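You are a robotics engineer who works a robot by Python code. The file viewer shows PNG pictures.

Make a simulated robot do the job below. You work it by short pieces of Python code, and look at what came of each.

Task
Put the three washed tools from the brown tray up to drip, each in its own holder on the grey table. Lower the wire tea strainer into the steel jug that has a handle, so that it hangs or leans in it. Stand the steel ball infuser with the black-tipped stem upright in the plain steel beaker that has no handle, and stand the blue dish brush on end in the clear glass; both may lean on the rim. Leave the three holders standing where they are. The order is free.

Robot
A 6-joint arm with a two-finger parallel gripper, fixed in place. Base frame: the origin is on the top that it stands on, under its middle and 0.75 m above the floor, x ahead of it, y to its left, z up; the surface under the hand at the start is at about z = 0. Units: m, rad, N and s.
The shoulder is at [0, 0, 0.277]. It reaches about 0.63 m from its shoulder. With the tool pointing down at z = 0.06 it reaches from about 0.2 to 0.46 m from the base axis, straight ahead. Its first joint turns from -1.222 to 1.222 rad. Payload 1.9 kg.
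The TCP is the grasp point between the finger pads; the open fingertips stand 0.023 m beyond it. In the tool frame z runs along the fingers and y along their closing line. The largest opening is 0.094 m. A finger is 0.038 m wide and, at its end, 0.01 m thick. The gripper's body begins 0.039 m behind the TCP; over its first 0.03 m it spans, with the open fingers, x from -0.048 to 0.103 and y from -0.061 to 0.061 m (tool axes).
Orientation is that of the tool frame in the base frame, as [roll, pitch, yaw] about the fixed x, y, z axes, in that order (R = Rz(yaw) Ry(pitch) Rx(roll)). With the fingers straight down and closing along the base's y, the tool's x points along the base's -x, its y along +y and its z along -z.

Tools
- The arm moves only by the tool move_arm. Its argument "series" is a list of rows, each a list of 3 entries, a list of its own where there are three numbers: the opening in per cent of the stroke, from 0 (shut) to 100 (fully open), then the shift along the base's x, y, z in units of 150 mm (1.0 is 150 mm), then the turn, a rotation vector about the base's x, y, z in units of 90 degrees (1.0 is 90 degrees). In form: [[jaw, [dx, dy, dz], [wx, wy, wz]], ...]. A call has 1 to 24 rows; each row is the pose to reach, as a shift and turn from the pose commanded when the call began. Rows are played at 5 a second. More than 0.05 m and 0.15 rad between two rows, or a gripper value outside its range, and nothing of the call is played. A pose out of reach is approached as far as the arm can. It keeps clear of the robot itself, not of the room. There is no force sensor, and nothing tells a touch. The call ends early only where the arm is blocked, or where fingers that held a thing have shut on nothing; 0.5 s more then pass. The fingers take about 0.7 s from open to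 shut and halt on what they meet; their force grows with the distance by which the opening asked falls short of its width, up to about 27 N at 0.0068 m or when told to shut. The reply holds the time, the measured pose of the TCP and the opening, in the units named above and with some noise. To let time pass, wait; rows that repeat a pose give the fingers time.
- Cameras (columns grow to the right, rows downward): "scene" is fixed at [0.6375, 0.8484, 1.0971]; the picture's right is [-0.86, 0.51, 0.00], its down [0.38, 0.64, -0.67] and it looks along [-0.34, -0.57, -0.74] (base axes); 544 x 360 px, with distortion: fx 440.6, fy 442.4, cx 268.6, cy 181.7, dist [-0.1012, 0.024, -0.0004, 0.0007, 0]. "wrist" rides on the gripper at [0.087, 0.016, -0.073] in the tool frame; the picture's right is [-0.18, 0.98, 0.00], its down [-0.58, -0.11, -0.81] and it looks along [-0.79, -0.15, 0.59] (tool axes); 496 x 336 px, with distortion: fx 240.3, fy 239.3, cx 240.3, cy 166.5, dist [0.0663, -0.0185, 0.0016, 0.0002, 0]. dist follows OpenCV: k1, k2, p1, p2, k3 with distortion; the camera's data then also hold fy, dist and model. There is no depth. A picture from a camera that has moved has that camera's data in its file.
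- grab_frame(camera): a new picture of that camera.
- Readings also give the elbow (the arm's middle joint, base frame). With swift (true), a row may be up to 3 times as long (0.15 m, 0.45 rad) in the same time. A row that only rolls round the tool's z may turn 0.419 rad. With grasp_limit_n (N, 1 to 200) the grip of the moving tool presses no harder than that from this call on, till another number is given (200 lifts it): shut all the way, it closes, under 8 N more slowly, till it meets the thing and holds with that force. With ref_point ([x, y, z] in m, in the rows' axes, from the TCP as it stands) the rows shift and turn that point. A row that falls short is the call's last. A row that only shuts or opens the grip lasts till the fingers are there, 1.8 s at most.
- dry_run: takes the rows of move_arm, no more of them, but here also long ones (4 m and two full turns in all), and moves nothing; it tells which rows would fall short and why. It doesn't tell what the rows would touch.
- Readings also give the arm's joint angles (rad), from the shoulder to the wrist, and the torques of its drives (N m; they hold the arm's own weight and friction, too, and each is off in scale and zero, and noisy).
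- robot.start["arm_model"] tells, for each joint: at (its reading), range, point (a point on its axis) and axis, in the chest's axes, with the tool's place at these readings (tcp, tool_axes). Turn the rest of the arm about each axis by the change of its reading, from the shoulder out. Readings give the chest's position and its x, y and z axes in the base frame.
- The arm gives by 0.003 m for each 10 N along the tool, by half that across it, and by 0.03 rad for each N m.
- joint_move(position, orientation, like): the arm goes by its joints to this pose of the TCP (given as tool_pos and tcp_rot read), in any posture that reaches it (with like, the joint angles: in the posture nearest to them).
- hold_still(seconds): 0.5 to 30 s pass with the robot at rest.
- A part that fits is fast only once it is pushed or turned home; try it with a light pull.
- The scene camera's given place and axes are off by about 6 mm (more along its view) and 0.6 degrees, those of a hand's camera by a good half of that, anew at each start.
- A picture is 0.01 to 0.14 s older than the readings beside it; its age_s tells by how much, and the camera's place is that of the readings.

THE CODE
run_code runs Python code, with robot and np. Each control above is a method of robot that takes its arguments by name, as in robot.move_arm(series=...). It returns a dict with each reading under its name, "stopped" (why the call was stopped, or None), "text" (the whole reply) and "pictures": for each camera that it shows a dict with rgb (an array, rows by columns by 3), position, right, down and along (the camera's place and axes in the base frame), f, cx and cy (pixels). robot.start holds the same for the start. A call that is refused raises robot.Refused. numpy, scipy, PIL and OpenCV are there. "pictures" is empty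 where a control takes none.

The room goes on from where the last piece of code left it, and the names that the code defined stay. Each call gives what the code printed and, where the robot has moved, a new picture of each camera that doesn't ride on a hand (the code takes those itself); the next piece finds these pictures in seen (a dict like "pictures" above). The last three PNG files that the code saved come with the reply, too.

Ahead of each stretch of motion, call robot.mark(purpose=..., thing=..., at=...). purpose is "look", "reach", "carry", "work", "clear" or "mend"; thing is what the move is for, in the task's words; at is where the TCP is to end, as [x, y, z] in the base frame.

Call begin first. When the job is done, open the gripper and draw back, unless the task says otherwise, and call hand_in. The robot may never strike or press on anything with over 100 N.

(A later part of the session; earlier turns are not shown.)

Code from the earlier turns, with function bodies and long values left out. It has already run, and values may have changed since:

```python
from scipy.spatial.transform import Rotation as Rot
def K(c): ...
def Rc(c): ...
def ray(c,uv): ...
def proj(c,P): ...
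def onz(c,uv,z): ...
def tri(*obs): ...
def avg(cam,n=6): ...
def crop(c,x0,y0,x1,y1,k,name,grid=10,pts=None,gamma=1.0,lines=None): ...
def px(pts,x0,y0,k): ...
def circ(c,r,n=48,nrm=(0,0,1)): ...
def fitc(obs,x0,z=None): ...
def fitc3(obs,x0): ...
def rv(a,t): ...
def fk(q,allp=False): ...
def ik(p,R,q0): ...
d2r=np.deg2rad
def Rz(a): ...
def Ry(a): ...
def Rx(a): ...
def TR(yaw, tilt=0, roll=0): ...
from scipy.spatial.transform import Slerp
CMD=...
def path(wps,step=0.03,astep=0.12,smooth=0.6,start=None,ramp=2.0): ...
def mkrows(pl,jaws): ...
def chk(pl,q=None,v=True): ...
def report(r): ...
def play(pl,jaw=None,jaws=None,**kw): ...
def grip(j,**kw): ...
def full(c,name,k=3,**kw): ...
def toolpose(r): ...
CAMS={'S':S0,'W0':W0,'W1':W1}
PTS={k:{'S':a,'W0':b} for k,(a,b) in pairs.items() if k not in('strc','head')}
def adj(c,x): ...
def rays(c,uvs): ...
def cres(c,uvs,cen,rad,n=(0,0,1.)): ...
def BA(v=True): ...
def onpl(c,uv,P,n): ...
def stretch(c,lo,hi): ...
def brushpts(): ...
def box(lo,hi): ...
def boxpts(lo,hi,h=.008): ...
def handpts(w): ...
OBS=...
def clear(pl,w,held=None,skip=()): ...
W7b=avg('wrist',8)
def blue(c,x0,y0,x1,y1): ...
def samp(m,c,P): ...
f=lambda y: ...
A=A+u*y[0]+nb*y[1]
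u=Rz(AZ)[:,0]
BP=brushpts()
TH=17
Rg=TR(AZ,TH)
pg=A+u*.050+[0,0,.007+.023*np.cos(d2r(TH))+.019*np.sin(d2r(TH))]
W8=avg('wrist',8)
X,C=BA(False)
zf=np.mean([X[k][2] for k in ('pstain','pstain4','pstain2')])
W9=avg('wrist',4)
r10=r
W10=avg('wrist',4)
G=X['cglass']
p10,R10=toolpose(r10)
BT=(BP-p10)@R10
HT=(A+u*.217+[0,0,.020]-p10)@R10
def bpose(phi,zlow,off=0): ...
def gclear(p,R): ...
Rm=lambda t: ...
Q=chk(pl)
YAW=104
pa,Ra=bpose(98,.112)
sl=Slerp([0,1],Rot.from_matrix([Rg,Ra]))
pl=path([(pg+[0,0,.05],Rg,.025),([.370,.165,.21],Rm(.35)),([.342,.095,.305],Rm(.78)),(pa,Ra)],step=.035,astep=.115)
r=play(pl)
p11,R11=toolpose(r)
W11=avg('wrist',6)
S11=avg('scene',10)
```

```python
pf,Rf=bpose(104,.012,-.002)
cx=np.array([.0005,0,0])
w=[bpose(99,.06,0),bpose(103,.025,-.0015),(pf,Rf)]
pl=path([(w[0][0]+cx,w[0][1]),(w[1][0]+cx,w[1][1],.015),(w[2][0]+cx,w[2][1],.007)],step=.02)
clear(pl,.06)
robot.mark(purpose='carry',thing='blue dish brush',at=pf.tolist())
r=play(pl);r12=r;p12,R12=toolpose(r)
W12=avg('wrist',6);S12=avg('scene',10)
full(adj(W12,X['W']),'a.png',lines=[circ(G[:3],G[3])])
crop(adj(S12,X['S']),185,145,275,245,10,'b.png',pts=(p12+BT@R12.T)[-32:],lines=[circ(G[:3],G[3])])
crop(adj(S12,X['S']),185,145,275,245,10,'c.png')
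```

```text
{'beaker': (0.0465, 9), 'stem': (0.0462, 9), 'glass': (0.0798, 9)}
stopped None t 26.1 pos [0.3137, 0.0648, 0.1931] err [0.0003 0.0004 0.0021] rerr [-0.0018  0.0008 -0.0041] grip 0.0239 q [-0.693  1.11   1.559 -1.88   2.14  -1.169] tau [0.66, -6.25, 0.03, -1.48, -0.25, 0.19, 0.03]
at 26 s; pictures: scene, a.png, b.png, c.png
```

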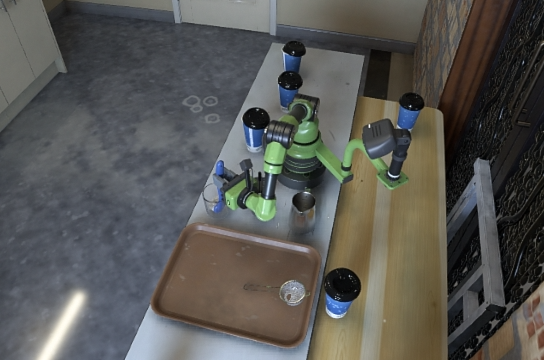

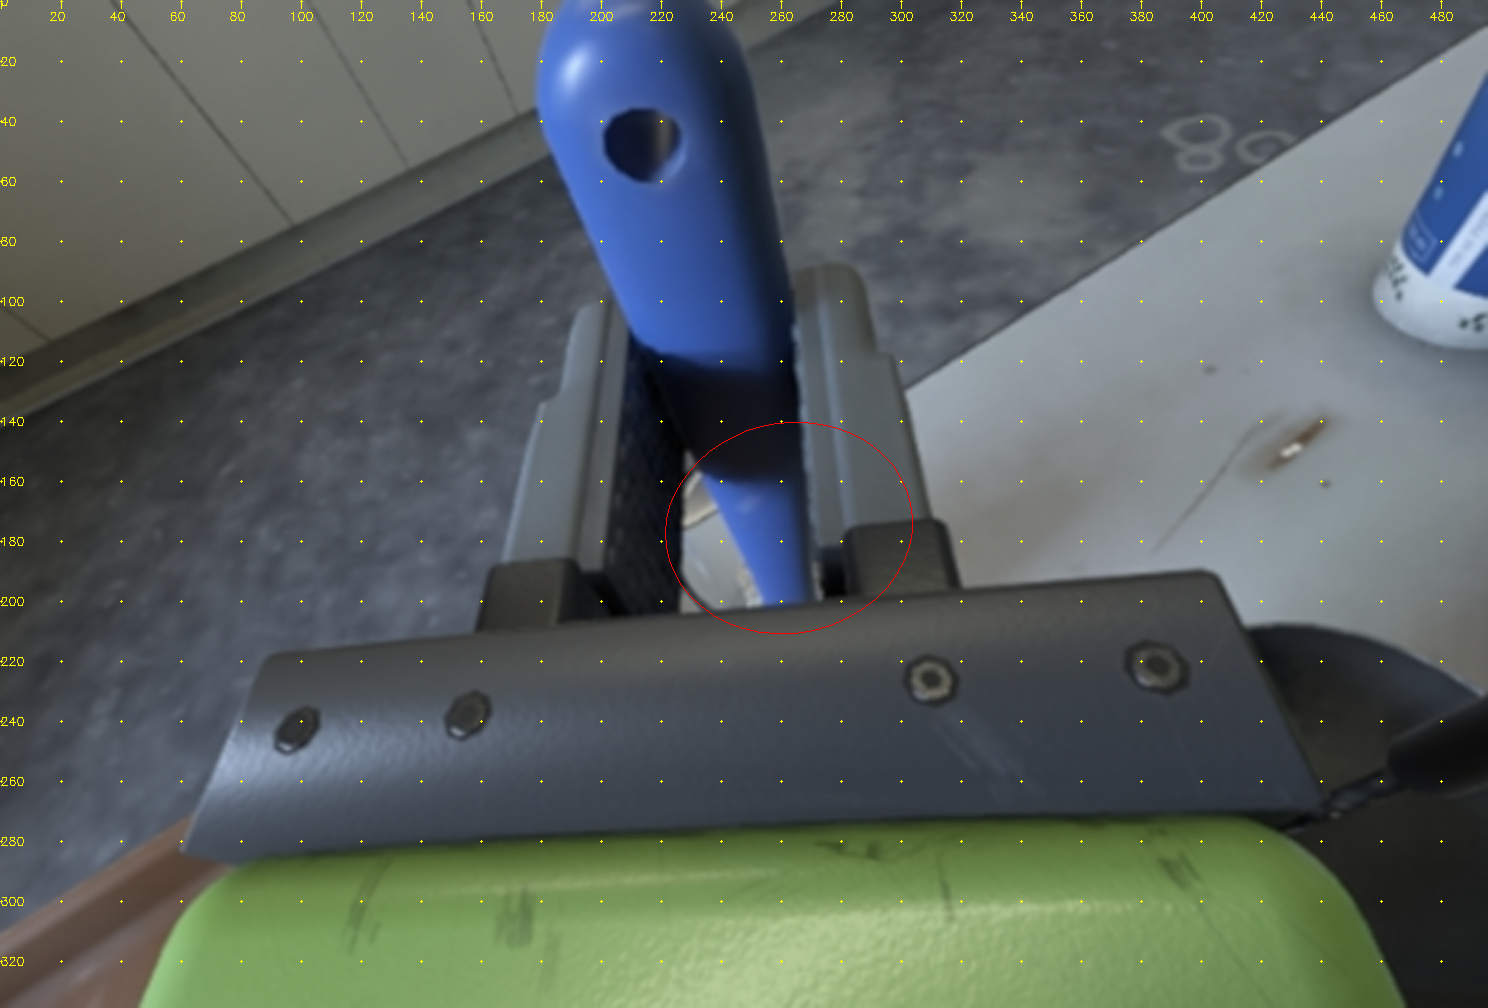

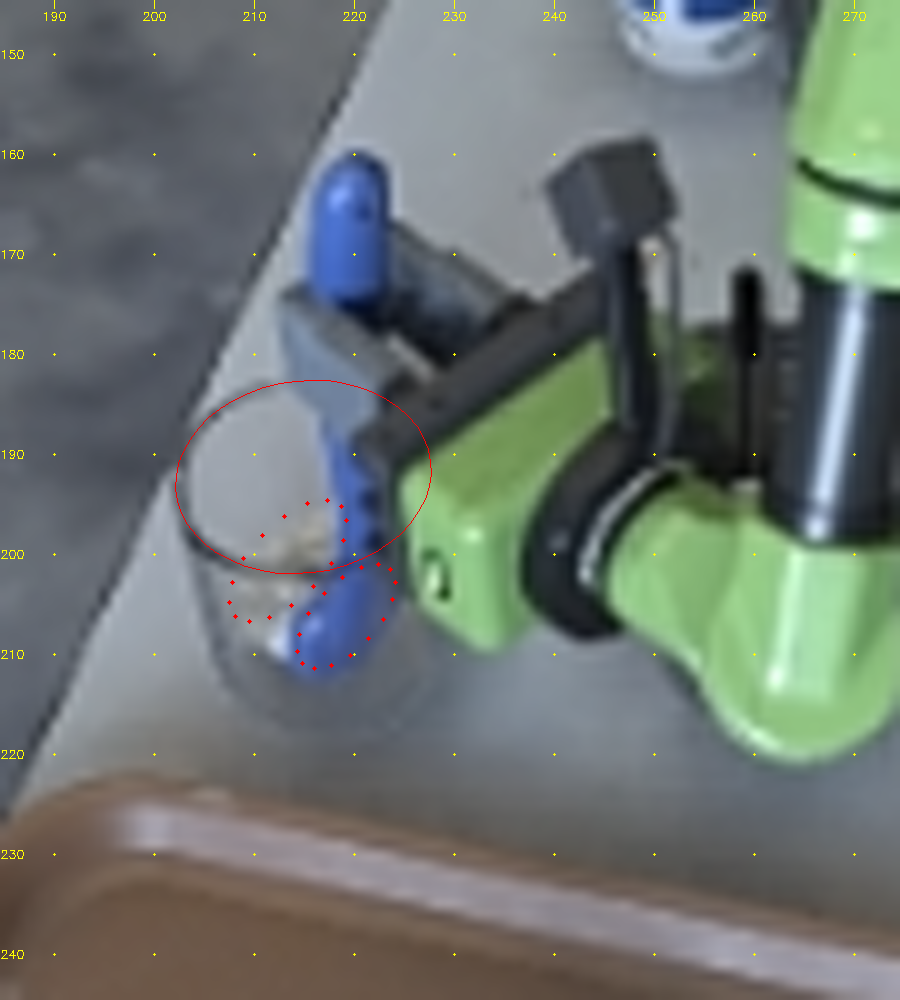

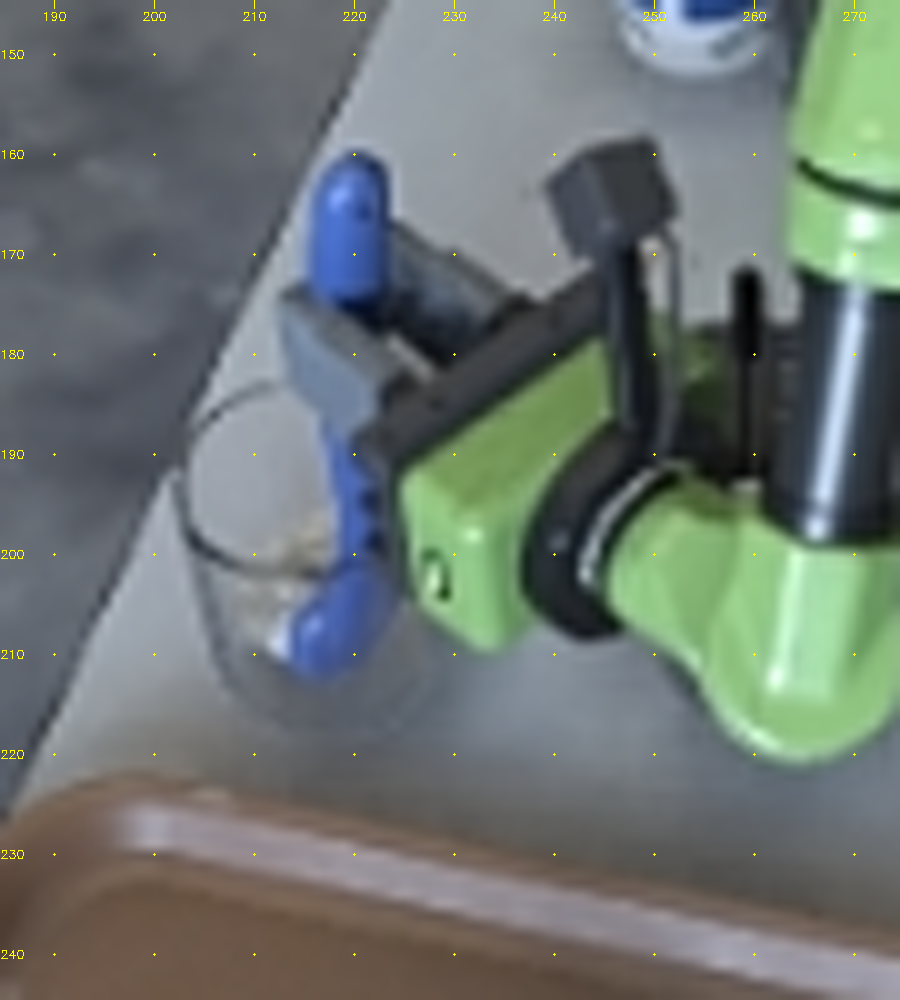

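```python
robot.mark(purpose='clear',thing='blue dish brush',at=CMD['p'].tolist())
r=play([(CMD['p'],CMD['R'])]*3,jaws=[30,42,70]);r13=r
W13=avg('wrist',4);S13=avg('scene',8)
full(adj(W13,X['W']),'a.png',lines=[circ(G[:3],G[3])])
crop(adj(S13,X['S']),185,145,275,245,10,'c.png')
```

```text
stopped None t 27.5 pos [0.3133, 0.0634, 0.1902] err [-0.0001 -0.001  -0.0008] rerr [-0.0038  0.0004 -0.0051] grip 0.0664 q [-0.689  1.114  1.56  -1.883  2.136 -1.164] tau [0.54, -7.86, -0.04, -1.14, -0.41, 0.38, 0.02]
at 28 s; pictures: scene, a.png, c.png
```

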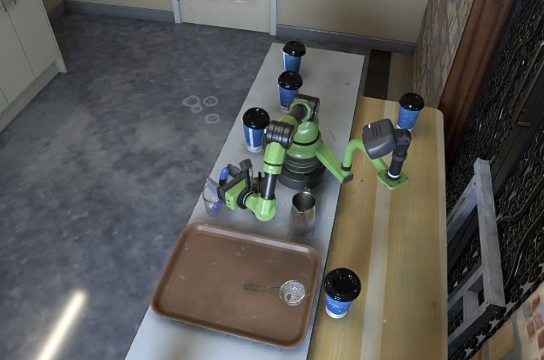

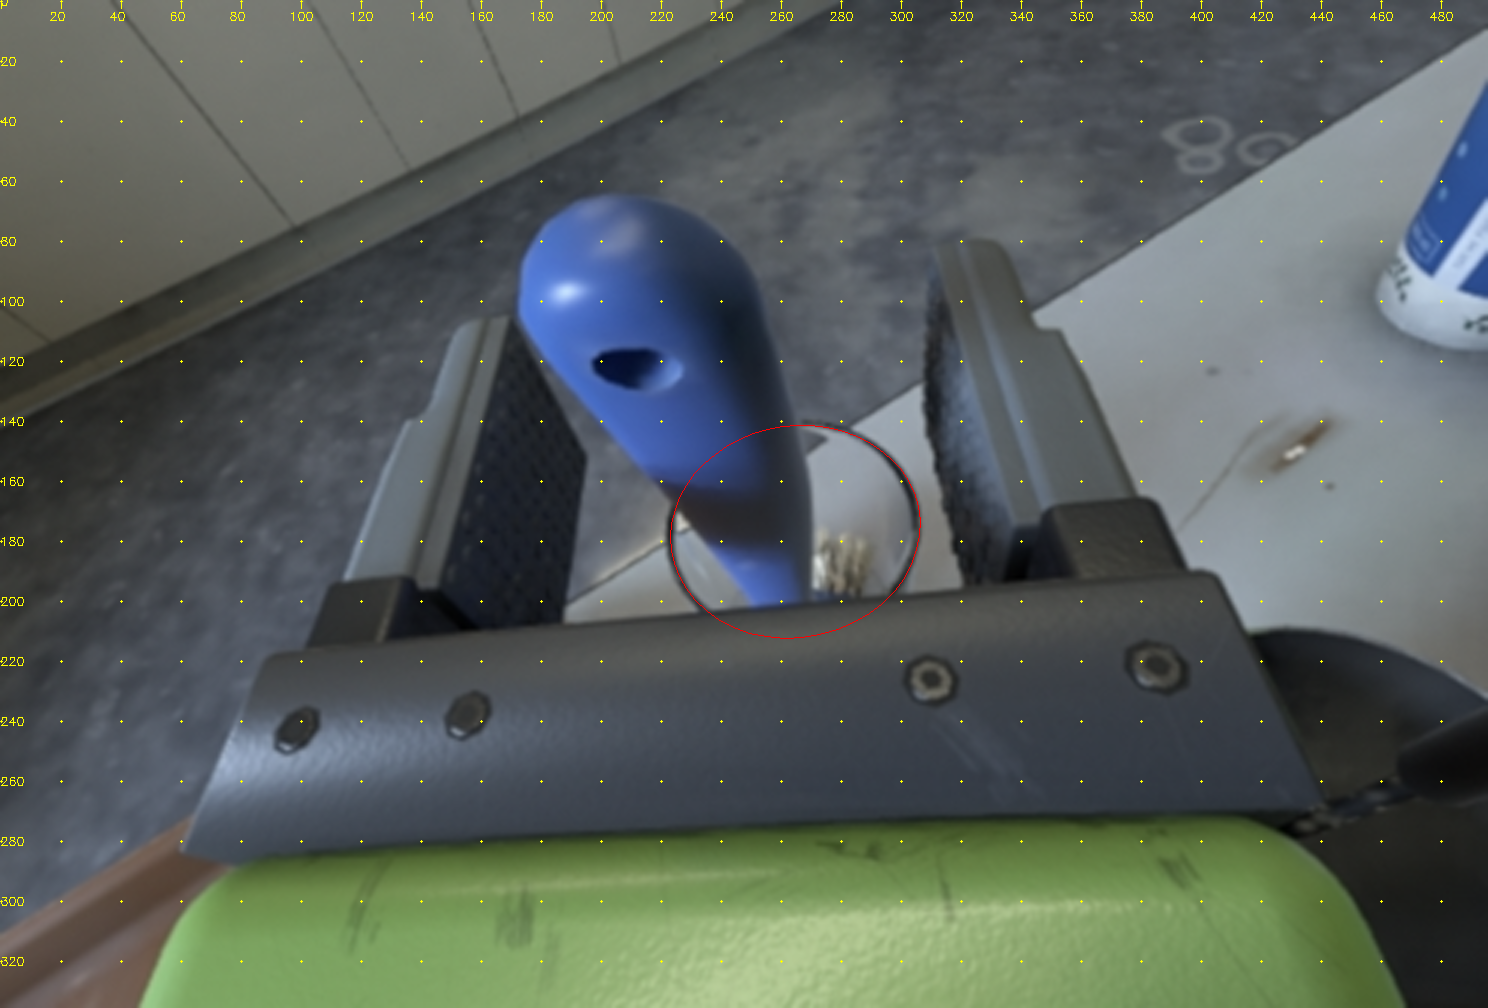

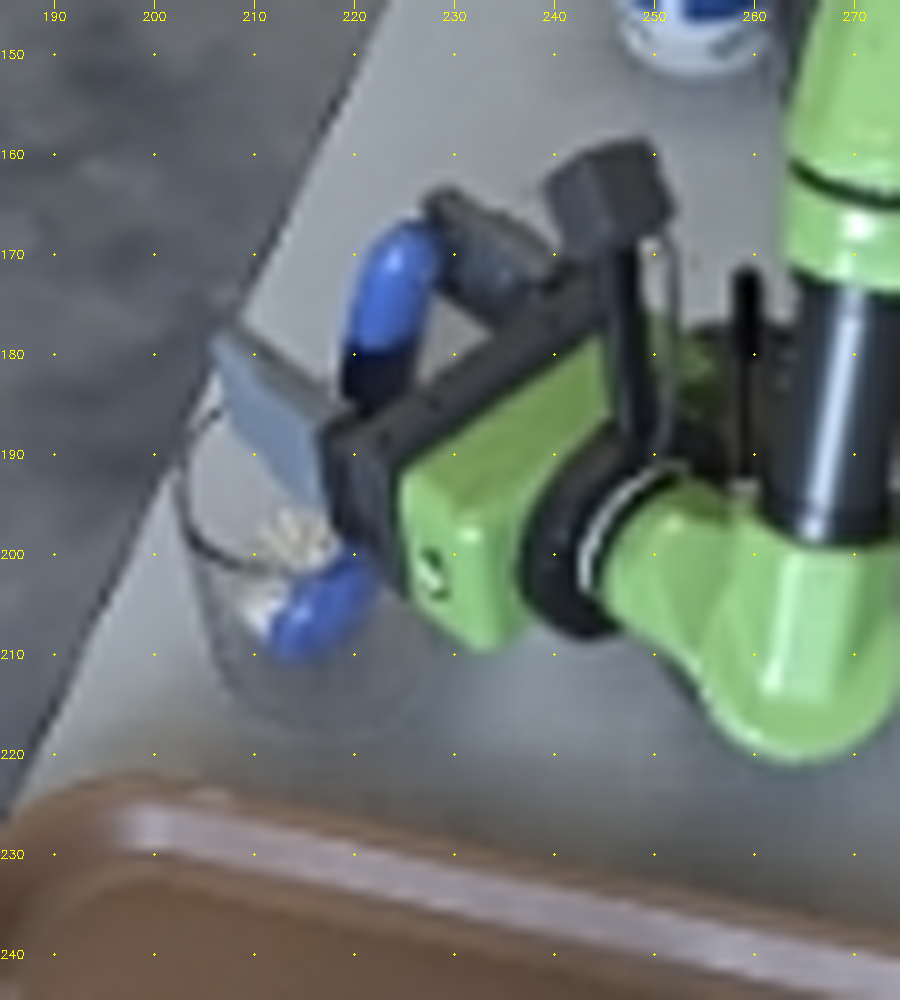

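```python
S=C['S']
print('bar end',tri((S,(342.5,183)),(C['W4'],(429,93))),'collar',tri((S,(346,167)),(C['W4'],(483,112))),'tube',tri((S,(345.5,174)),(C['W4'],(470,95))))
print('brush top',tri((adj(S13,X['S']),(225.3,171)),(adj(W13,X['W']),(211,103))))
RC=X['ring'][:3].copy();E=X['pstrend'].copy();E[2]=.006
hv=(E-RC);LH=np.linalg.norm(hv);hv/=LH;lv=np.cross([0,0,1],hv);lv/=np.linalg.norm(lv);nv=np.cross(hv,lv);print(LH,hv,nv,np.degrees(np.arctan2(-hv[1],-hv[0])))
def strpts():
    L=[]
    for s_ in np.arange(.04,LH-.003,.01): L+= [[s_,.006,0],[s_,-.006,0]]
    L+=[[LH,0,0],[-.05,0,0]]
    for el in (0,20,40,60,80):
        for a in np.arange(0,6.28,np.pi/12): L.append([.0355*np.cos(d2r(el))*np.cos(a),.0355*np.cos(d2r(el))*np.sin(a),-.036*np.sin(d2r(el))])
    return RC+np.array(L)@np.array([hv,lv,nv])
SP=strpts()
for yaw in (134,144,150):
  for pit in (0,10):
    for roll in (-9,-10,-11,-12):
        R=TR(yaw,pit,roll);p=RC-R@[.004,0,.010];q,e=ik(p,R,np.array([-.9,1.4,.7,-.3,1.,-1.8]))
        print(yaw,pit,roll,R[:,2],p,q.round(2),round(e,4),'mis',np.degrees(np.arcsin(R[:,1]@nv)).round(1),np.degrees(np.arcsin(R[:,1]@hv)).round(1))
```

```text
bar end (array([-0.0116,  0.204 ,  0.1224]), [0.0003, 0.0003]) collar (array([-0.0295,  0.1903,  0.1743]), [0.0035, 0.0035]) tube (array([-0.0323,  0.1916,  0.1447]), [0.0043, 0.0043])
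brush top (array([0.3124, 0.08  , 0.2377]), [0.0016, 0.0016])
0.1409373081339932 [ 0.6772 -0.6982 -0.2321] [ 0.1616 -0.1666  0.9727] 134.12552091626466
134 0 -9 [ 0.1125  0.1087 -0.9877] [0.283  0.3948 0.0486] [-0.96  1.61  0.21 -0.42  1.36 -1.75] 0.0012 mis -8.8 2.0
134 0 -10 [ 0.1249  0.1206 -0.9848] [0.2829 0.3947 0.0486] [-0.96  1.55  0.36 -0.38  1.24 -1.71] 0.0 mis -9.8 2.2
134 0 -11 [ 0.1373  0.1325 -0.9816] [0.2828 0.3946 0.0485] [-0.96  1.5   0.48 -0.35  1.14 -1.66] 0.0 mis -10.7 2.4
134 0 -12 [ 0.1496  0.1444 -0.9781] [0.2827 0.3945 0.0485] [-0.96  1.47  0.57 -0.34  1.06 -1.63] 0.0 mis -11.7 2.6
134 10 -9 [-0.0066  0.232  -0.9727] [0.2843 0.3935 0.0491] [-0.89  1.52  0.44 -0.15  1.18 -1.84] 0.0 mis -9.0 0.4
134 10 -10 [ 0.0061  0.2436 -0.9698] [0.2841 0.3934 0.0491] [-0.9   1.48  0.53 -0.11  1.1  -1.82] 0.0 mis -10.0 0.5
134 10 -11 [ 0.0188  0.2552 -0.9667] [0.284  0.3933 0.0491] [-0.9   1.45  0.61 -0.09  1.03 -1.81] 0.0 mis -11.0 0.5
134 10 -12 [ 0.0316  0.2666 -0.9633] [0.2839 0.3932 0.049 ] [-0.9   1.43  0.67 -0.06  0.96 -1.79] 0.0 mis -12.0 0.6
144 0 -9 [ 0.0919  0.1266 -0.9877] [0.2828 0.3941 0.0486] [-0.95  1.61  0.21 -0.39  1.36 -1.95] 0.0003 mis -6.5 11.6
144 0 -10 [ 0.1021  0.1405 -0.9848] [0.2827 0.394  0.0486] [-0.95  1.52  0.42 -0.33  1.2  -1.89] 0.0 mis -7.5 11.8
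144 0 -11 [ 0.1122  0.1544 -0.9816] [0.2826 0.3938 0.0485] [-0.95  1.48  0.52 -0.3   1.11 -1.86] 0.0 mis -8.4 12.0
144 0 -12 [ 0.1222  0.1682 -0.9781] [0.2825 0.3937 0.0485] [-0.95  1.45  0.6  -0.28  1.03 -1.84] 0.0 mis -9.4 12.2
144 10 -9 [-0.0468  0.2274 -0.9727] [0.2842 0.3931 0.0491] [-0.88  1.62  0.21 -0.19  1.37 -2.07] 0.0012 mis -6.7 10.0
144 10 -10 [-0.0363  0.241  -0.9698] [0.2841 0.3929 0.0491] [-0.88  1.55  0.37 -0.14  1.25 -2.05] 0.0 mis -7.7 10.1
144 10 -11 [-0.0257  0.2546 -0.9667] [0.284  0.3928 0.0491] [-0.88  1.5   0.49 -0.09  1.15 -2.03] 0.0 mis -8.7 10.1
144 10 -12 [-0.0152  0.268  -0.9633] [0.2839 0.3927 0.049 ] [-0.88  1.47  0.57 -0.06  1.07 -2.02] 0.0 mis -9.7 10.1
150 0 -9 [ 0.0782  0.1355 -0.9877] [0.2827 0.3937 0.0486] [-0.94  1.61  0.21 -0.37  1.37 -2.07] 0.0001 mis -5.1 17.4
150 0 -10 [ 0.0868  0.1504 -0.9848] [0.2826 0.3935 0.0486] [-0.94  1.52  0.43 -0.31  1.19 -2.01] 0.0 mis -6.1 17.6
150 0 -11 [ 0.0954  0.1652 -0.9816] [0.2825 0.3934 0.0485] [-0.94  1.48  0.53 -0.27  1.1  -1.99] 0.0 mis -7.1 17.8
150 0 -12 [ 0.104   0.1801 -0.9781] [0.2824 0.3932 0.0485] [-0.94  1.45  0.6  -0.25  1.03 -1.97] 0.0 mis -8.1 18.0
150 10 -9 [-0.0703  0.2212 -0.9727] [0.2842 0.3928 0.0491] [-0.88  1.62  0.21 -0.18  1.39 -2.19] 0.0035 mis -5.3 15.9
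150 10 -10 [-0.0613  0.2359 -0.9698] [0.2841 0.3926 0.0491] [-0.88  1.62  0.21 -0.17  1.38 -2.19] 0.0013 mis -6.3 15.9
150 10 -11 [-0.0522  0.2505 -0.9667] [0.284  0.3925 0.0491] [-0.88  1.56  0.36 -0.12  1.26 -2.17] 0.0 mis -7.3 15.9
150 10 -12 [-0.0431  0.265  -0.9633] [0.284  0.3923 0.049 ] [-0.88  1.5   0.48 -0.07  1.16 -2.16] 0.0 mis -8.3 15.9
at 28 s; pictures: none, as the robot has not moved
```

```python
OBS['brush']=(.3124,.078,.013,.25);OBS['tube']=(-.03,.19,.025,.4)
Rs=TR(134,2,-11);GO=np.array([.004,0,.007]);ps=RC-Rs@GO
p0,Rq=CMD['p'].copy(),CMD['R'].copy()
sl=Slerp([0,1],Rot.from_matrix([Rq,Rs]))
pre=ps-Rs[:,2]*.055
back=p0-Rq[:,2]*.065
pl=path([(back,Rm(.06),.025),([.285,.27,.165],Rm(.62)),(pre,Rs)],step=.035,astep=.125)
Q=chk(pl);clear(pl,.094);clear([(ps,Rs)],.094);chk([(ps,Rs)],q=Q[-1])
jw=np.interp(np.arange(len(pl)),[3,9],[70,100])
print(robot.dry_run(series=mkrows(pl+[(ps,Rs)],list(jw)+[100]))['text'])
```

```text
[0.312 0.07  0.191] [-0.71  1.11  1.55 -1.87  2.13 -1.17] 0.0
[0.308 0.087 0.192] [-0.75  1.11  1.51 -1.84  2.15 -1.21] 0.0
[0.302 0.11  0.193] [-0.81  1.11  1.45 -1.81  2.18 -1.27] 0.0
[0.298 0.131 0.193] [-0.85  1.11  1.39 -1.76  2.16 -1.31] 0.0
[0.296 0.15  0.19 ] [-0.89  1.09  1.35 -1.66  2.08 -1.32] 0.0
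[0.294 0.168 0.186] [-0.92  1.06  1.32 -1.56  1.99 -1.31] 0.0
[0.292 0.186 0.182] [-0.94  1.04  1.29 -1.45  1.89 -1.32] 0.0
[0.291 0.204 0.179] [-0.95  1.02  1.26 -1.35  1.8  -1.32] 0.0
[0.289 0.222 0.175] [-0.96  1.01  1.23 -1.25  1.71 -1.33] 0.0
[0.288 0.241 0.171] [-0.97  1.    1.2  -1.14  1.61 -1.34] 0.0
[0.286 0.259 0.167] [-0.97  0.99  1.18 -1.04  1.52 -1.36] 0.0
[0.284 0.279 0.159] [-0.97  1.    1.14 -0.93  1.43 -1.38] 0.0
[0.283 0.3   0.148] [-0.97  1.03  1.09 -0.81  1.33 -1.41] 0.0
[0.281 0.322 0.136] [-0.97  1.07  1.04 -0.68  1.24 -1.45] 0.0
[0.28  0.344 0.124] [-0.96  1.12  0.98 -0.55  1.16 -1.5 ] 0.0
[0.279 0.365 0.111] [-0.96  1.18  0.9  -0.42  1.09 -1.58] 0.0
[0.277 0.381 0.103] [-0.95  1.23  0.83 -0.32  1.05 -1.64] 0.0
[0.277 0.386 0.1  ] [-0.95  1.25  0.8  -0.28  1.04 -1.67] 0.0
{'beaker': (0.0473, 0), 'stem': (0.035, 0), 'cup': (0.0382, 17), 'brush': (0.0165, 0), 'z': (0.0654, 17)}
{'cup': (0.026, 0), 'z': (0.0114, 0)}
[0.283 0.395 0.046] [-0.95  1.5   0.49 -0.3   1.12 -1.69] 0.0
every row is in reach
at 28 s; pictures: scene
```

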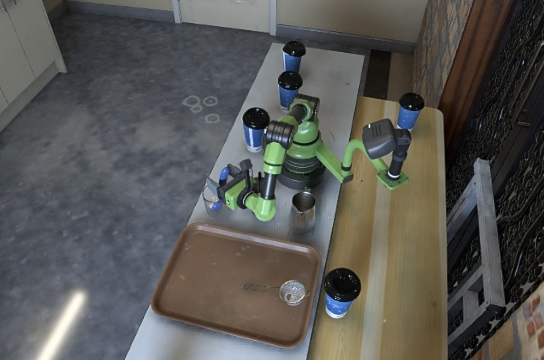

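```python
robot.mark(purpose='reach',thing='wire tea strainer',at=ps.tolist())
r=play(pl,jaws=jw);r14=r
W14=avg('wrist',6);S14=avg('scene',8)
full(adj(W14,X['W']),'a.png',lines=[circ(RC,.0345,nrm=nv)],pts=[RC])
crop(adj(S14,X['S']),180,140,380,340,6,'b.png')
```

```text
stopped None t 31.7 pos [0.2764, 0.3859, 0.0998] err [-0.0007 -0.0003  0.0001] rerr [-0.0023 -0.0003 -0.0021] grip 0.0937 q [-0.951  1.25   0.801 -0.286  1.051 -1.662] tau [1.03, -9.6, 0.14, -3.2, 0.05, -0.03, 0.0]
at 32 s; pictures: scene, a.png, b.png
```

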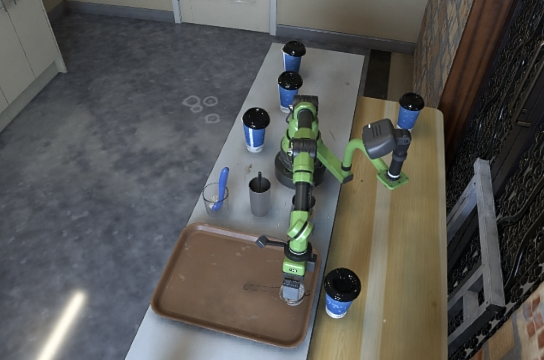

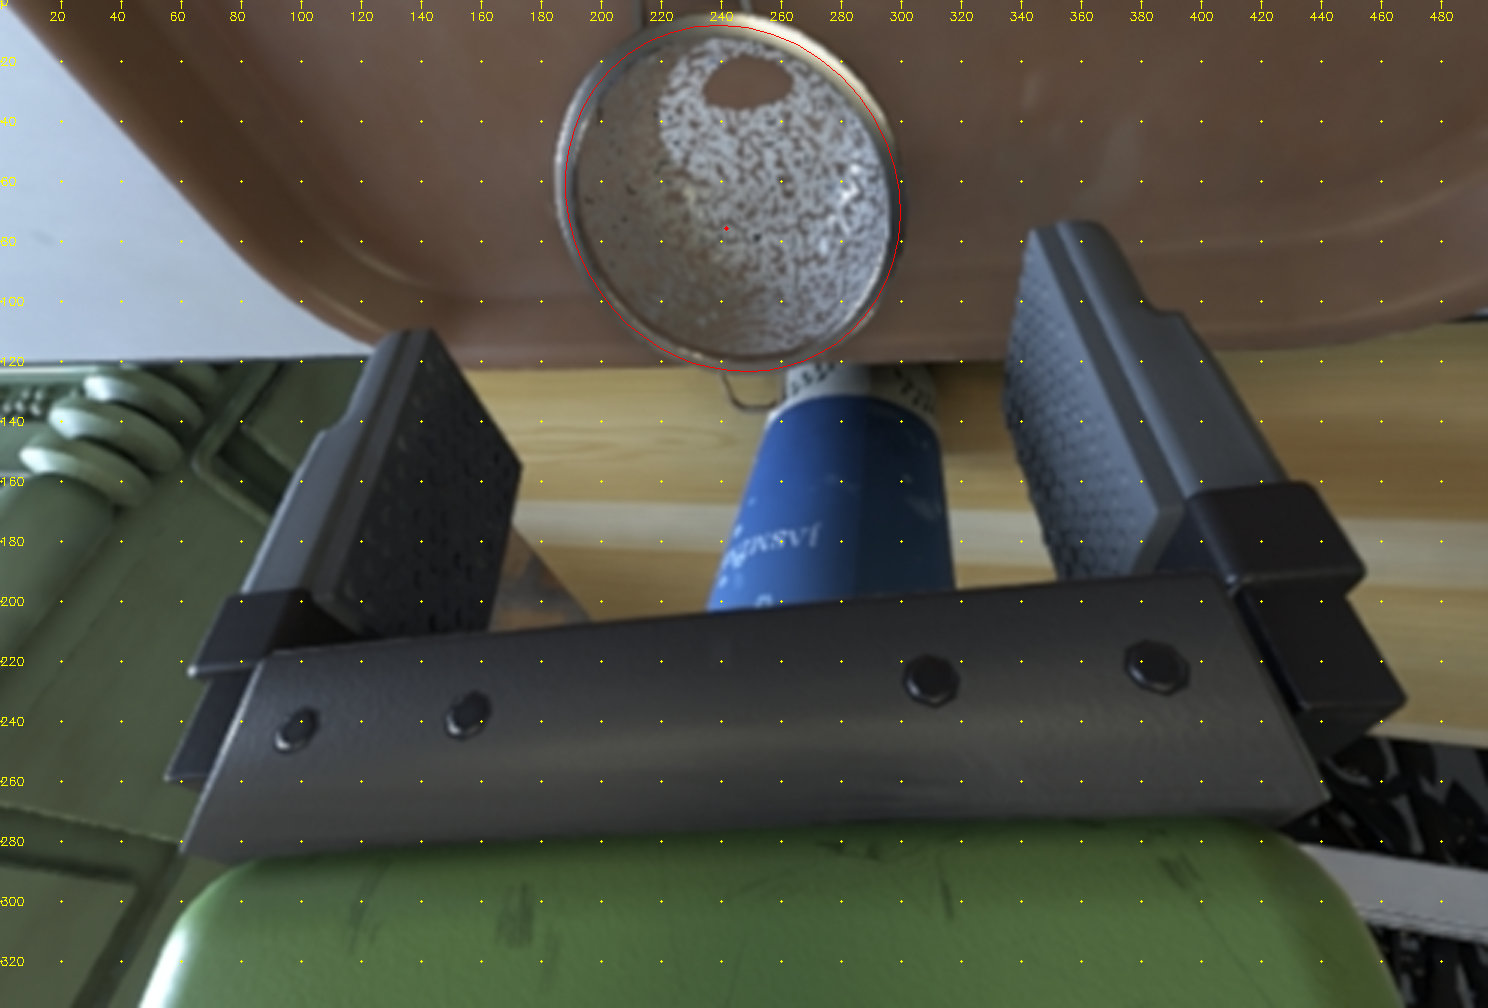

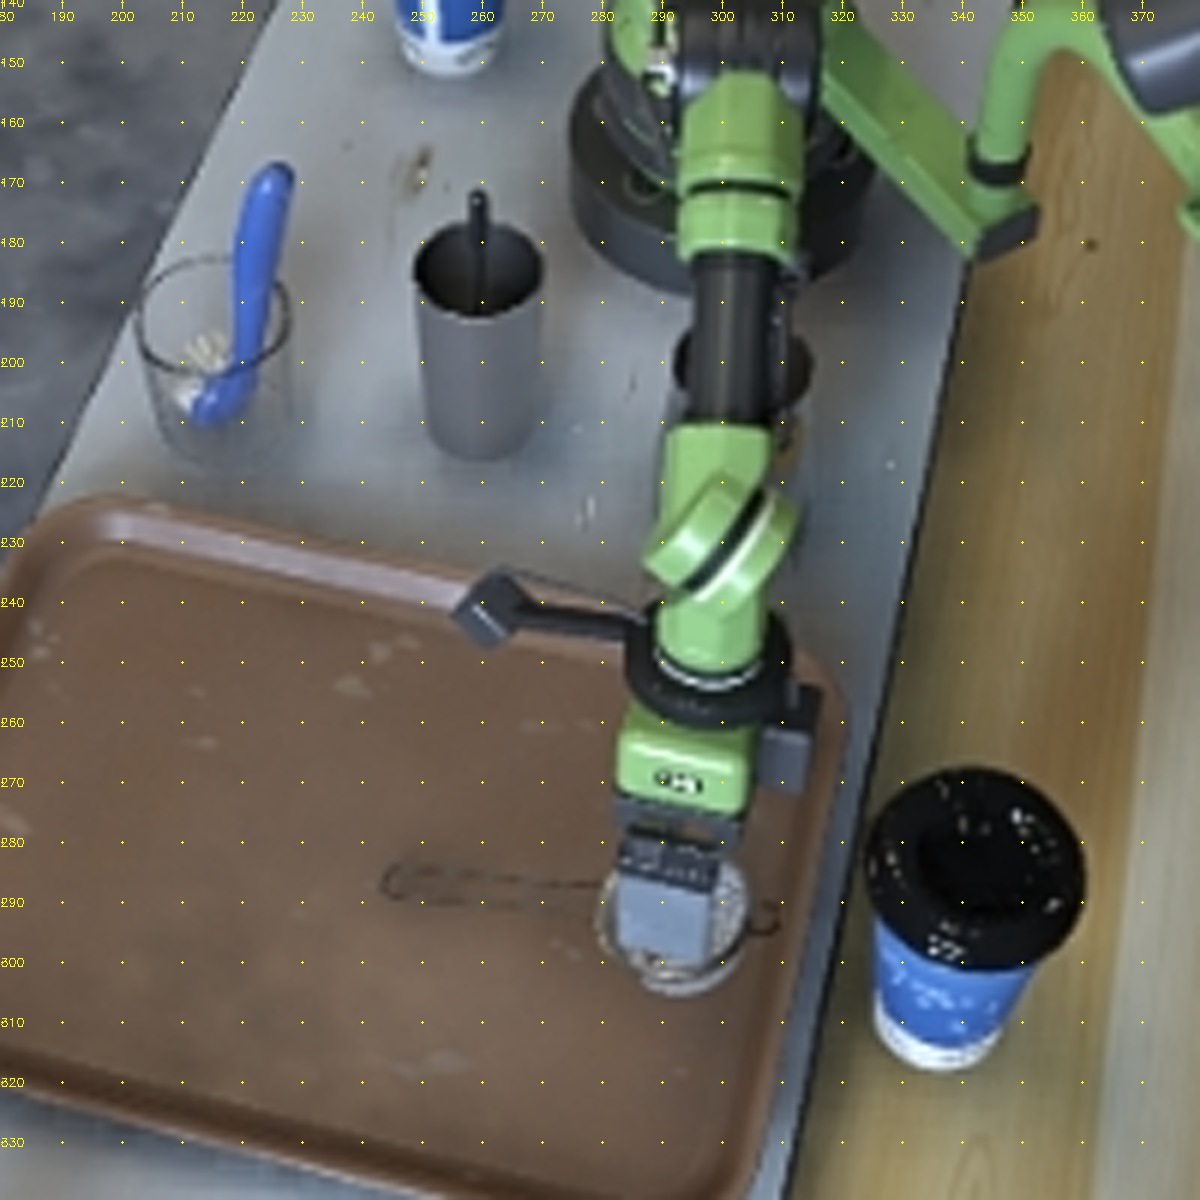

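```python
robot.mark(purpose='reach',thing='wire tea strainer',at=ps.tolist())
pl=path([(ps+[.0008,.0003,0],Rs)],step=.018)
r=play(pl,jaws=[100]*(len(pl)-2)+[95,90]);r15=r
W15=avg('wrist',4)
r=grip(0,grasp_limit_n=6);r16=r
W16=avg('wrist',4);S16=avg('scene',6)
full(adj(W15,X['W']),'a.png',lines=[circ(RC,.0345,nrm=nv)],k=2)
full(adj(W16,X['W']),'b.png',lines=[circ(RC,.0345,nrm=nv)],pts=SP[:22])
crop(adj(S16,X['S']),230,240,370,340,8,'c.png',pts=[E])
```

```text
stopped None t 33.5 pos [0.2836, 0.3945, 0.0462] err [-0.0006 -0.0006  0.0005] rerr [ 0.0033  0.001  -0.0032] grip 0.0849 q [-0.948  1.503  0.489 -0.302  1.115 -1.686] tau [0.7, -9.74, 0.09, -3.43, -0.11, -0.02, 0.0]
stopped None t 35.5 pos [0.2833, 0.3947, 0.0461] err [-0.0009 -0.0004  0.0004] rerr [ 0.0033  0.001  -0.0032] grip 0.0636 q [-0.949  1.504  0.489 -0.304  1.115 -1.684] tau [0.41, -9.99, 0.17, -3.16, -0.01, -0.13, 0.07]
at 36 s; pictures: scene, a.png, b.png, c.png
```

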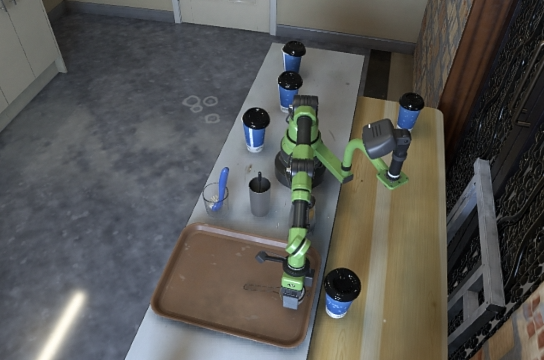

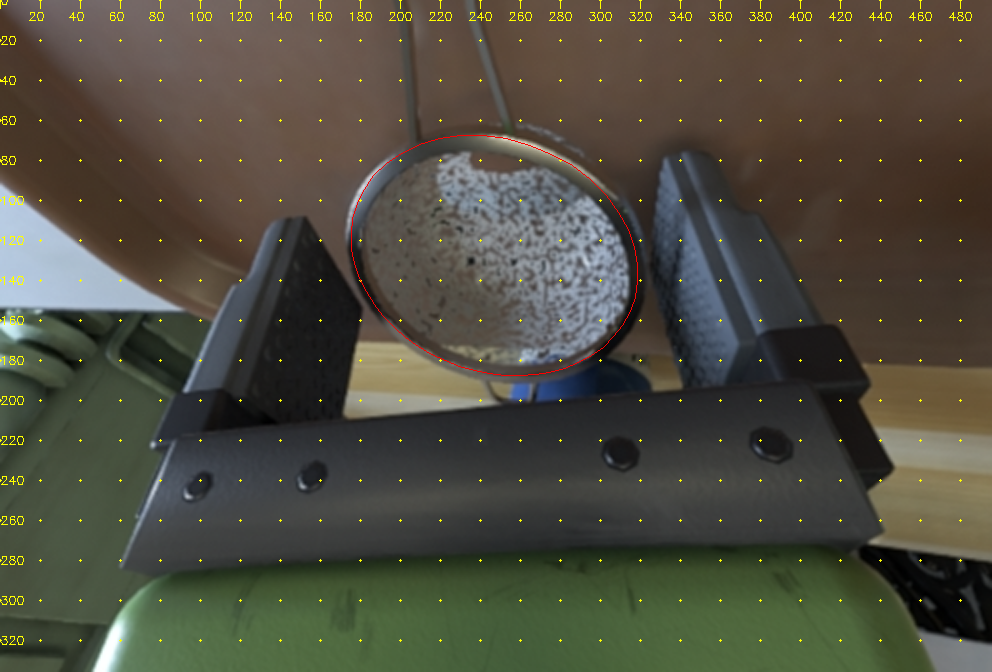

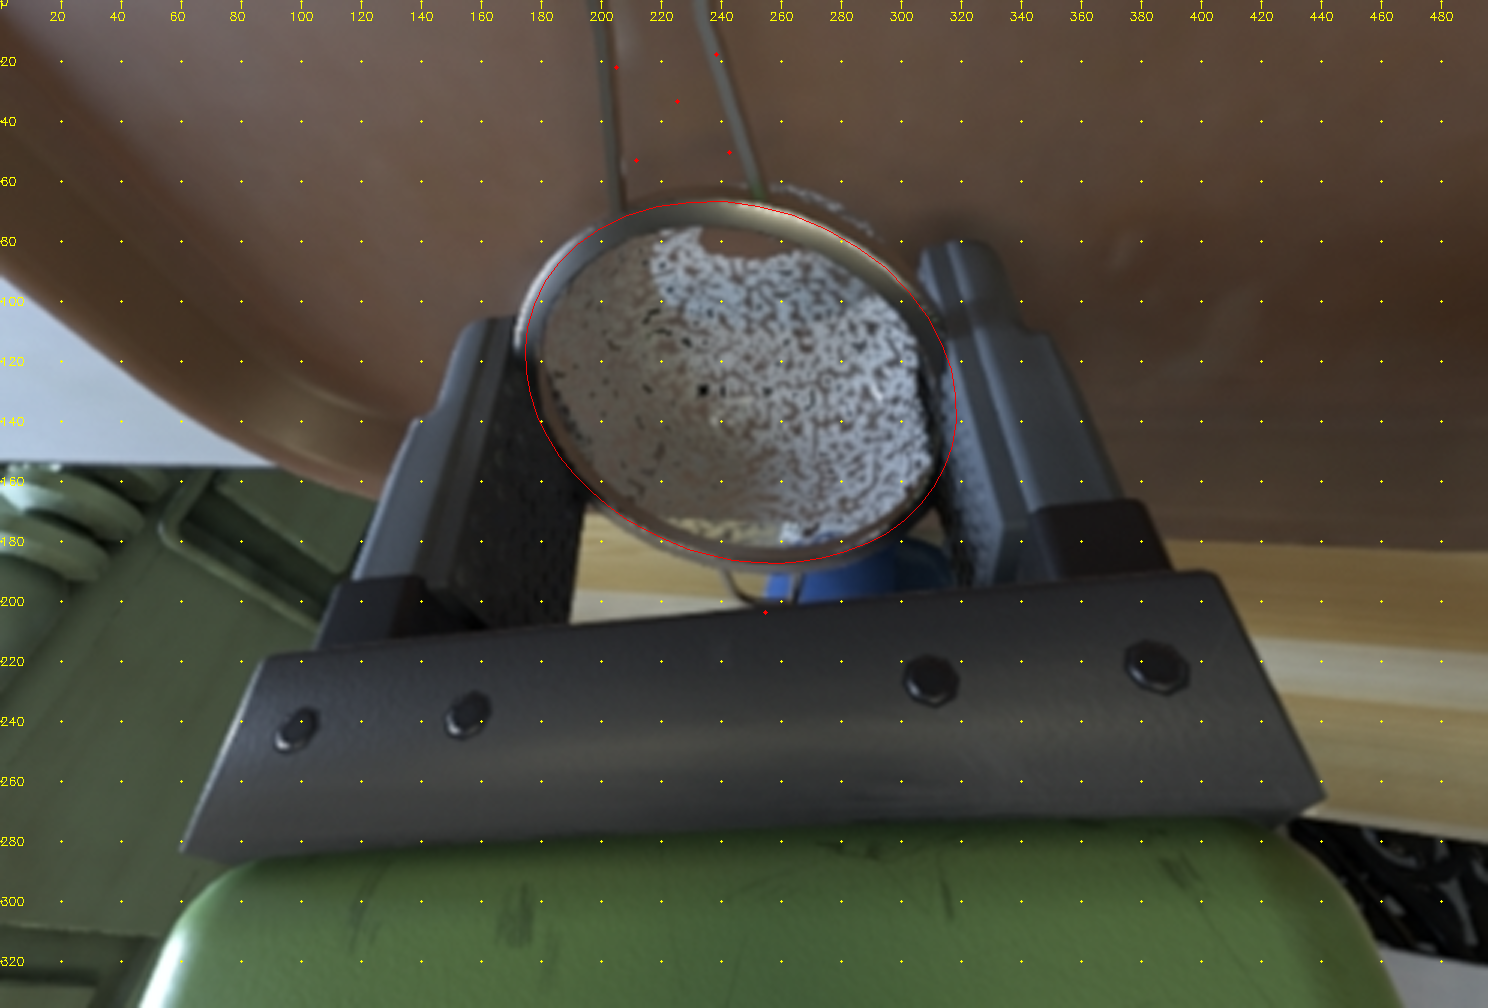

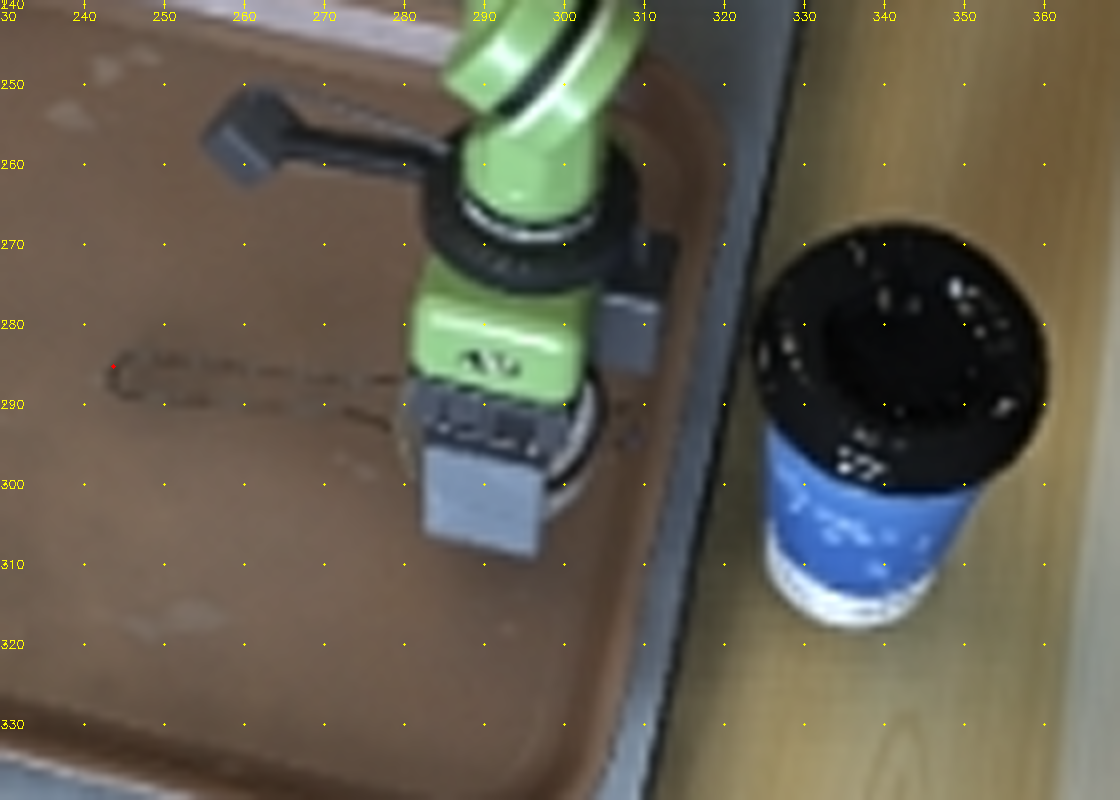

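```python
p16,R16=toolpose(r16)
ST=(SP-p16)@R16;RCt=(RC-p16)@R16;Et=(E-p16)@R16;print(RCt,Et)
ST[:,1]-=RCt[1];Et[1]-=RCt[1]*.5;RCt[1]=0
JG=X['cjug'];SAZ=183
def spose(lean,off,ztip):
    e=-Rz(SAZ)[:,0];hd=e*np.sin(d2r(lean))+np.array([0,0,-np.cos(d2r(lean))])
    ht=(Et-RCt)/np.linalg.norm(Et-RCt)
    R=TR(SAZ,np.degrees(np.arctan2(ht[0],ht[2]))-lean);a=np.cross(R@ht,hd);R=Rot.from_rotvec(a).as_matrix()@R
    return np.r_[JG[:2],ztip]+e*off-R@Et,R
def jclear(p,R):
    P=p+ST@R.T;rad=np.hypot(*(P[:,:2]-JG[:2]).T);d=np.hypot(rad-.0345,P[:,2]-.109)
    c=p+R@RCt
    return 'handle',d[:21].min().round(4),'ring c',c,np.hypot(np.linalg.norm(c[:2]-JG[:2])-.034,c[2]-.109).round(4)
for a in [(18,-.006,.13),(18,-.006,.10),(18,-.018,.05),(18,-.030,.006),(17,-.030,.006),(19,-.030,.006)]:
    P=spose(*a);print(a,P[0],P[1][:,2],jclear(*P));clear([P],.064)
pa,Ra=spose(18,-.004,.132)
sl=Slerp([0,1],Rot.from_matrix([Rs,Ra]))
pl=path([(ps-Rs[:,2]*.055,Rs,.022),([.245,.345,.19],Rm(.3)),([.15,.25,.27],Rm(.75)),(pa,Ra)],step=.033,astep=.11)
Q=chk(pl);clear(pl,.064);clear(pl[2:],0,held=ST);chk([spose(18,-.03,.006)],q=Q[-1])
print(robot.dry_run(series=mkrows(pl+[spose(18,-.03,.006)],[0]*(len(pl)+1)))['text'])
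```

```text
[ 0.004  -0.      0.0074] [0.1422 0.0045 0.0345]
(18, -0.006, 0.13) [0.0757 0.1884 0.2711] [-0.873  -0.0395 -0.4861] ('handle', np.float64(0.0354), 'ring c', array([0.0712, 0.1884, 0.264 ]), np.float64(0.1558))
{'tube': (0.0547, 0)}
(18, -0.006, 0.1) [0.0757 0.1884 0.2411] [-0.873  -0.0395 -0.4861] ('handle', np.float64(0.0224), 'ring c', array([0.0712, 0.1884, 0.234 ]), np.float64(0.126))
{'beaker': (0.0782, 0), 'stem': (0.0787, 0), 'jug': (0.077, 0), 'tube': (0.0547, 0)}
(18, -0.018, 0.05) [0.0637 0.1878 0.1911] [-0.873  -0.0395 -0.4861] ('handle', np.float64(0.0019), 'ring c', array([0.0592, 0.1878, 0.184 ]), np.float64(0.0799))
{'beaker': (0.0527, 0), 'stem': (0.0794, 0), 'jug': (0.0265, 0), 'jugb': (0.0794, 0), 'spout': (0.0366, 0), 'jugh': (0.062, 0), 'tube': (0.0434, 0)}
(18, -0.03, 0.006) [0.0517 0.1872 0.1471] [-0.873  -0.0395 -0.4861] ('handle', np.float64(0.0267), 'ring c', array([0.0472, 0.1871, 0.14  ]), np.float64(0.0503))
{'beaker': (0.0542, 0), 'stem': (0.0764, 0), 'jug': (0.0, 0), 'jugb': (0.0338, 0), 'spout': (0.0137, 0), 'jugh': (0.0205, 0), 'tube': (0.0323, 0)}
(17, -0.03, 0.006) [0.0542 0.1873 0.1478] [-0.8813 -0.04   -0.4708] ('handle', np.float64(0.025), 'ring c', array([0.0496, 0.1873, 0.1408]), np.float64(0.0489))
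{'beaker': (0.0539, 0), 'stem': (0.0748, 0), 'jug': (0.0, 0), 'jugb': (0.0329, 0), 'spout': (0.0142, 0), 'jugh': (0.0204, 0), 'tube': (0.0347, 0)}
(19, -0.03, 0.006) [0.0493 0.1871 0.1464] [-0.8644 -0.0391 -0.5013] ('handle', np.float64(0.0285), 'ring c', array([0.0449, 0.187 , 0.1393]), np.float64(0.0517))
{'beaker': (0.0546, 0), 'stem': (0.0781, 0), 'jug': (0.0, 0), 'jugb': (0.0348, 0), 'spout': (0.0134, 0), 'jugh': (0.0207, 0), 'tube': (0.03, 0)}
[0.284 0.394 0.051] [-0.95  1.48  0.52 -0.3   1.11 -1.69] 0.0
[0.282 0.392 0.066] [-0.95  1.4   0.64 -0.29  1.07 -1.67] 0.0
[0.279 0.388 0.086] [-0.95  1.3   0.75 -0.28  1.05 -1.67] 0.0
[0.274 0.382 0.108] [-0.93  1.21  0.85 -0.23  1.05 -1.74] 0.0
[0.266 0.372 0.13 ] [-0.91  1.12  0.93 -0.15  1.11 -1.89] 0.0
[0.258 0.362 0.153] [-0.88  1.05  0.98 -0.09  1.2  -2.05] 0.0
[0.25  0.351 0.175] [-0.85  0.99  1.01 -0.06  1.33 -2.2 ] 0.0
[0.238 0.339 0.194] [-0.82  0.93  1.07 -0.03  1.43 -2.34] 0.0
[0.224 0.324 0.208] [-0.8   0.87  1.15 -0.    1.51 -2.47] 0.0
[0.208 0.308 0.221] [-0.77  0.8   1.24  0.01  1.59 -2.6 ] 0.0
[0.192 0.292 0.235] [-0.75  0.75  1.32  0.01  1.68 -2.72] 0.0
[0.176 0.276 0.248] [-0.74  0.7   1.39 -0.01  1.78 -2.85] 0.0
[0.16  0.26  0.261] [-0.72  0.65  1.46 -0.03  1.88 -2.97] 0.0
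[0.141 0.243 0.269] [-0.74  0.58  1.58 -0.03  1.9  -3.  ] 0.0132
[0.12  0.225 0.271] [-0.77  0.52  1.71 -0.01  1.87 -3.  ] 0.0298
[0.099 0.206 0.272] [-0.8   0.46  1.84  0.    1.84 -3.  ] 0.0459
[0.083 0.193 0.273] [-0.83  0.41  1.93  0.02  1.83 -3.  ] 0.0572
[0.078 0.189 0.273] [-0.84  0.4   1.96  0.02  1.82 -3.  ] 0.0609
{'cup': (0.0265, 0), 'tube': (0.0566, 17), 'z': (0.0193, 0)}
{'jug': (0.022, 15), 'spout': (0.0275, 13), 'jugh': (0.0457, 15), 'cup': (0.0308, 0), 'tube': (0.0426, 15), 'z': (0.0429, 0)}
[0.052 0.187 0.147] [-0.91  0.77  2.04  0.22  1.35 -3.  ] 0.0662
would fall short: row 14, 15, 16, 17, 18, 19 (row 14: joint 6 at its end (1 is at the shoulder); short by 0.016 m and 0.07 rad; another posture of the arm reaches the last pose)
at 36 s; pictures: scene
```

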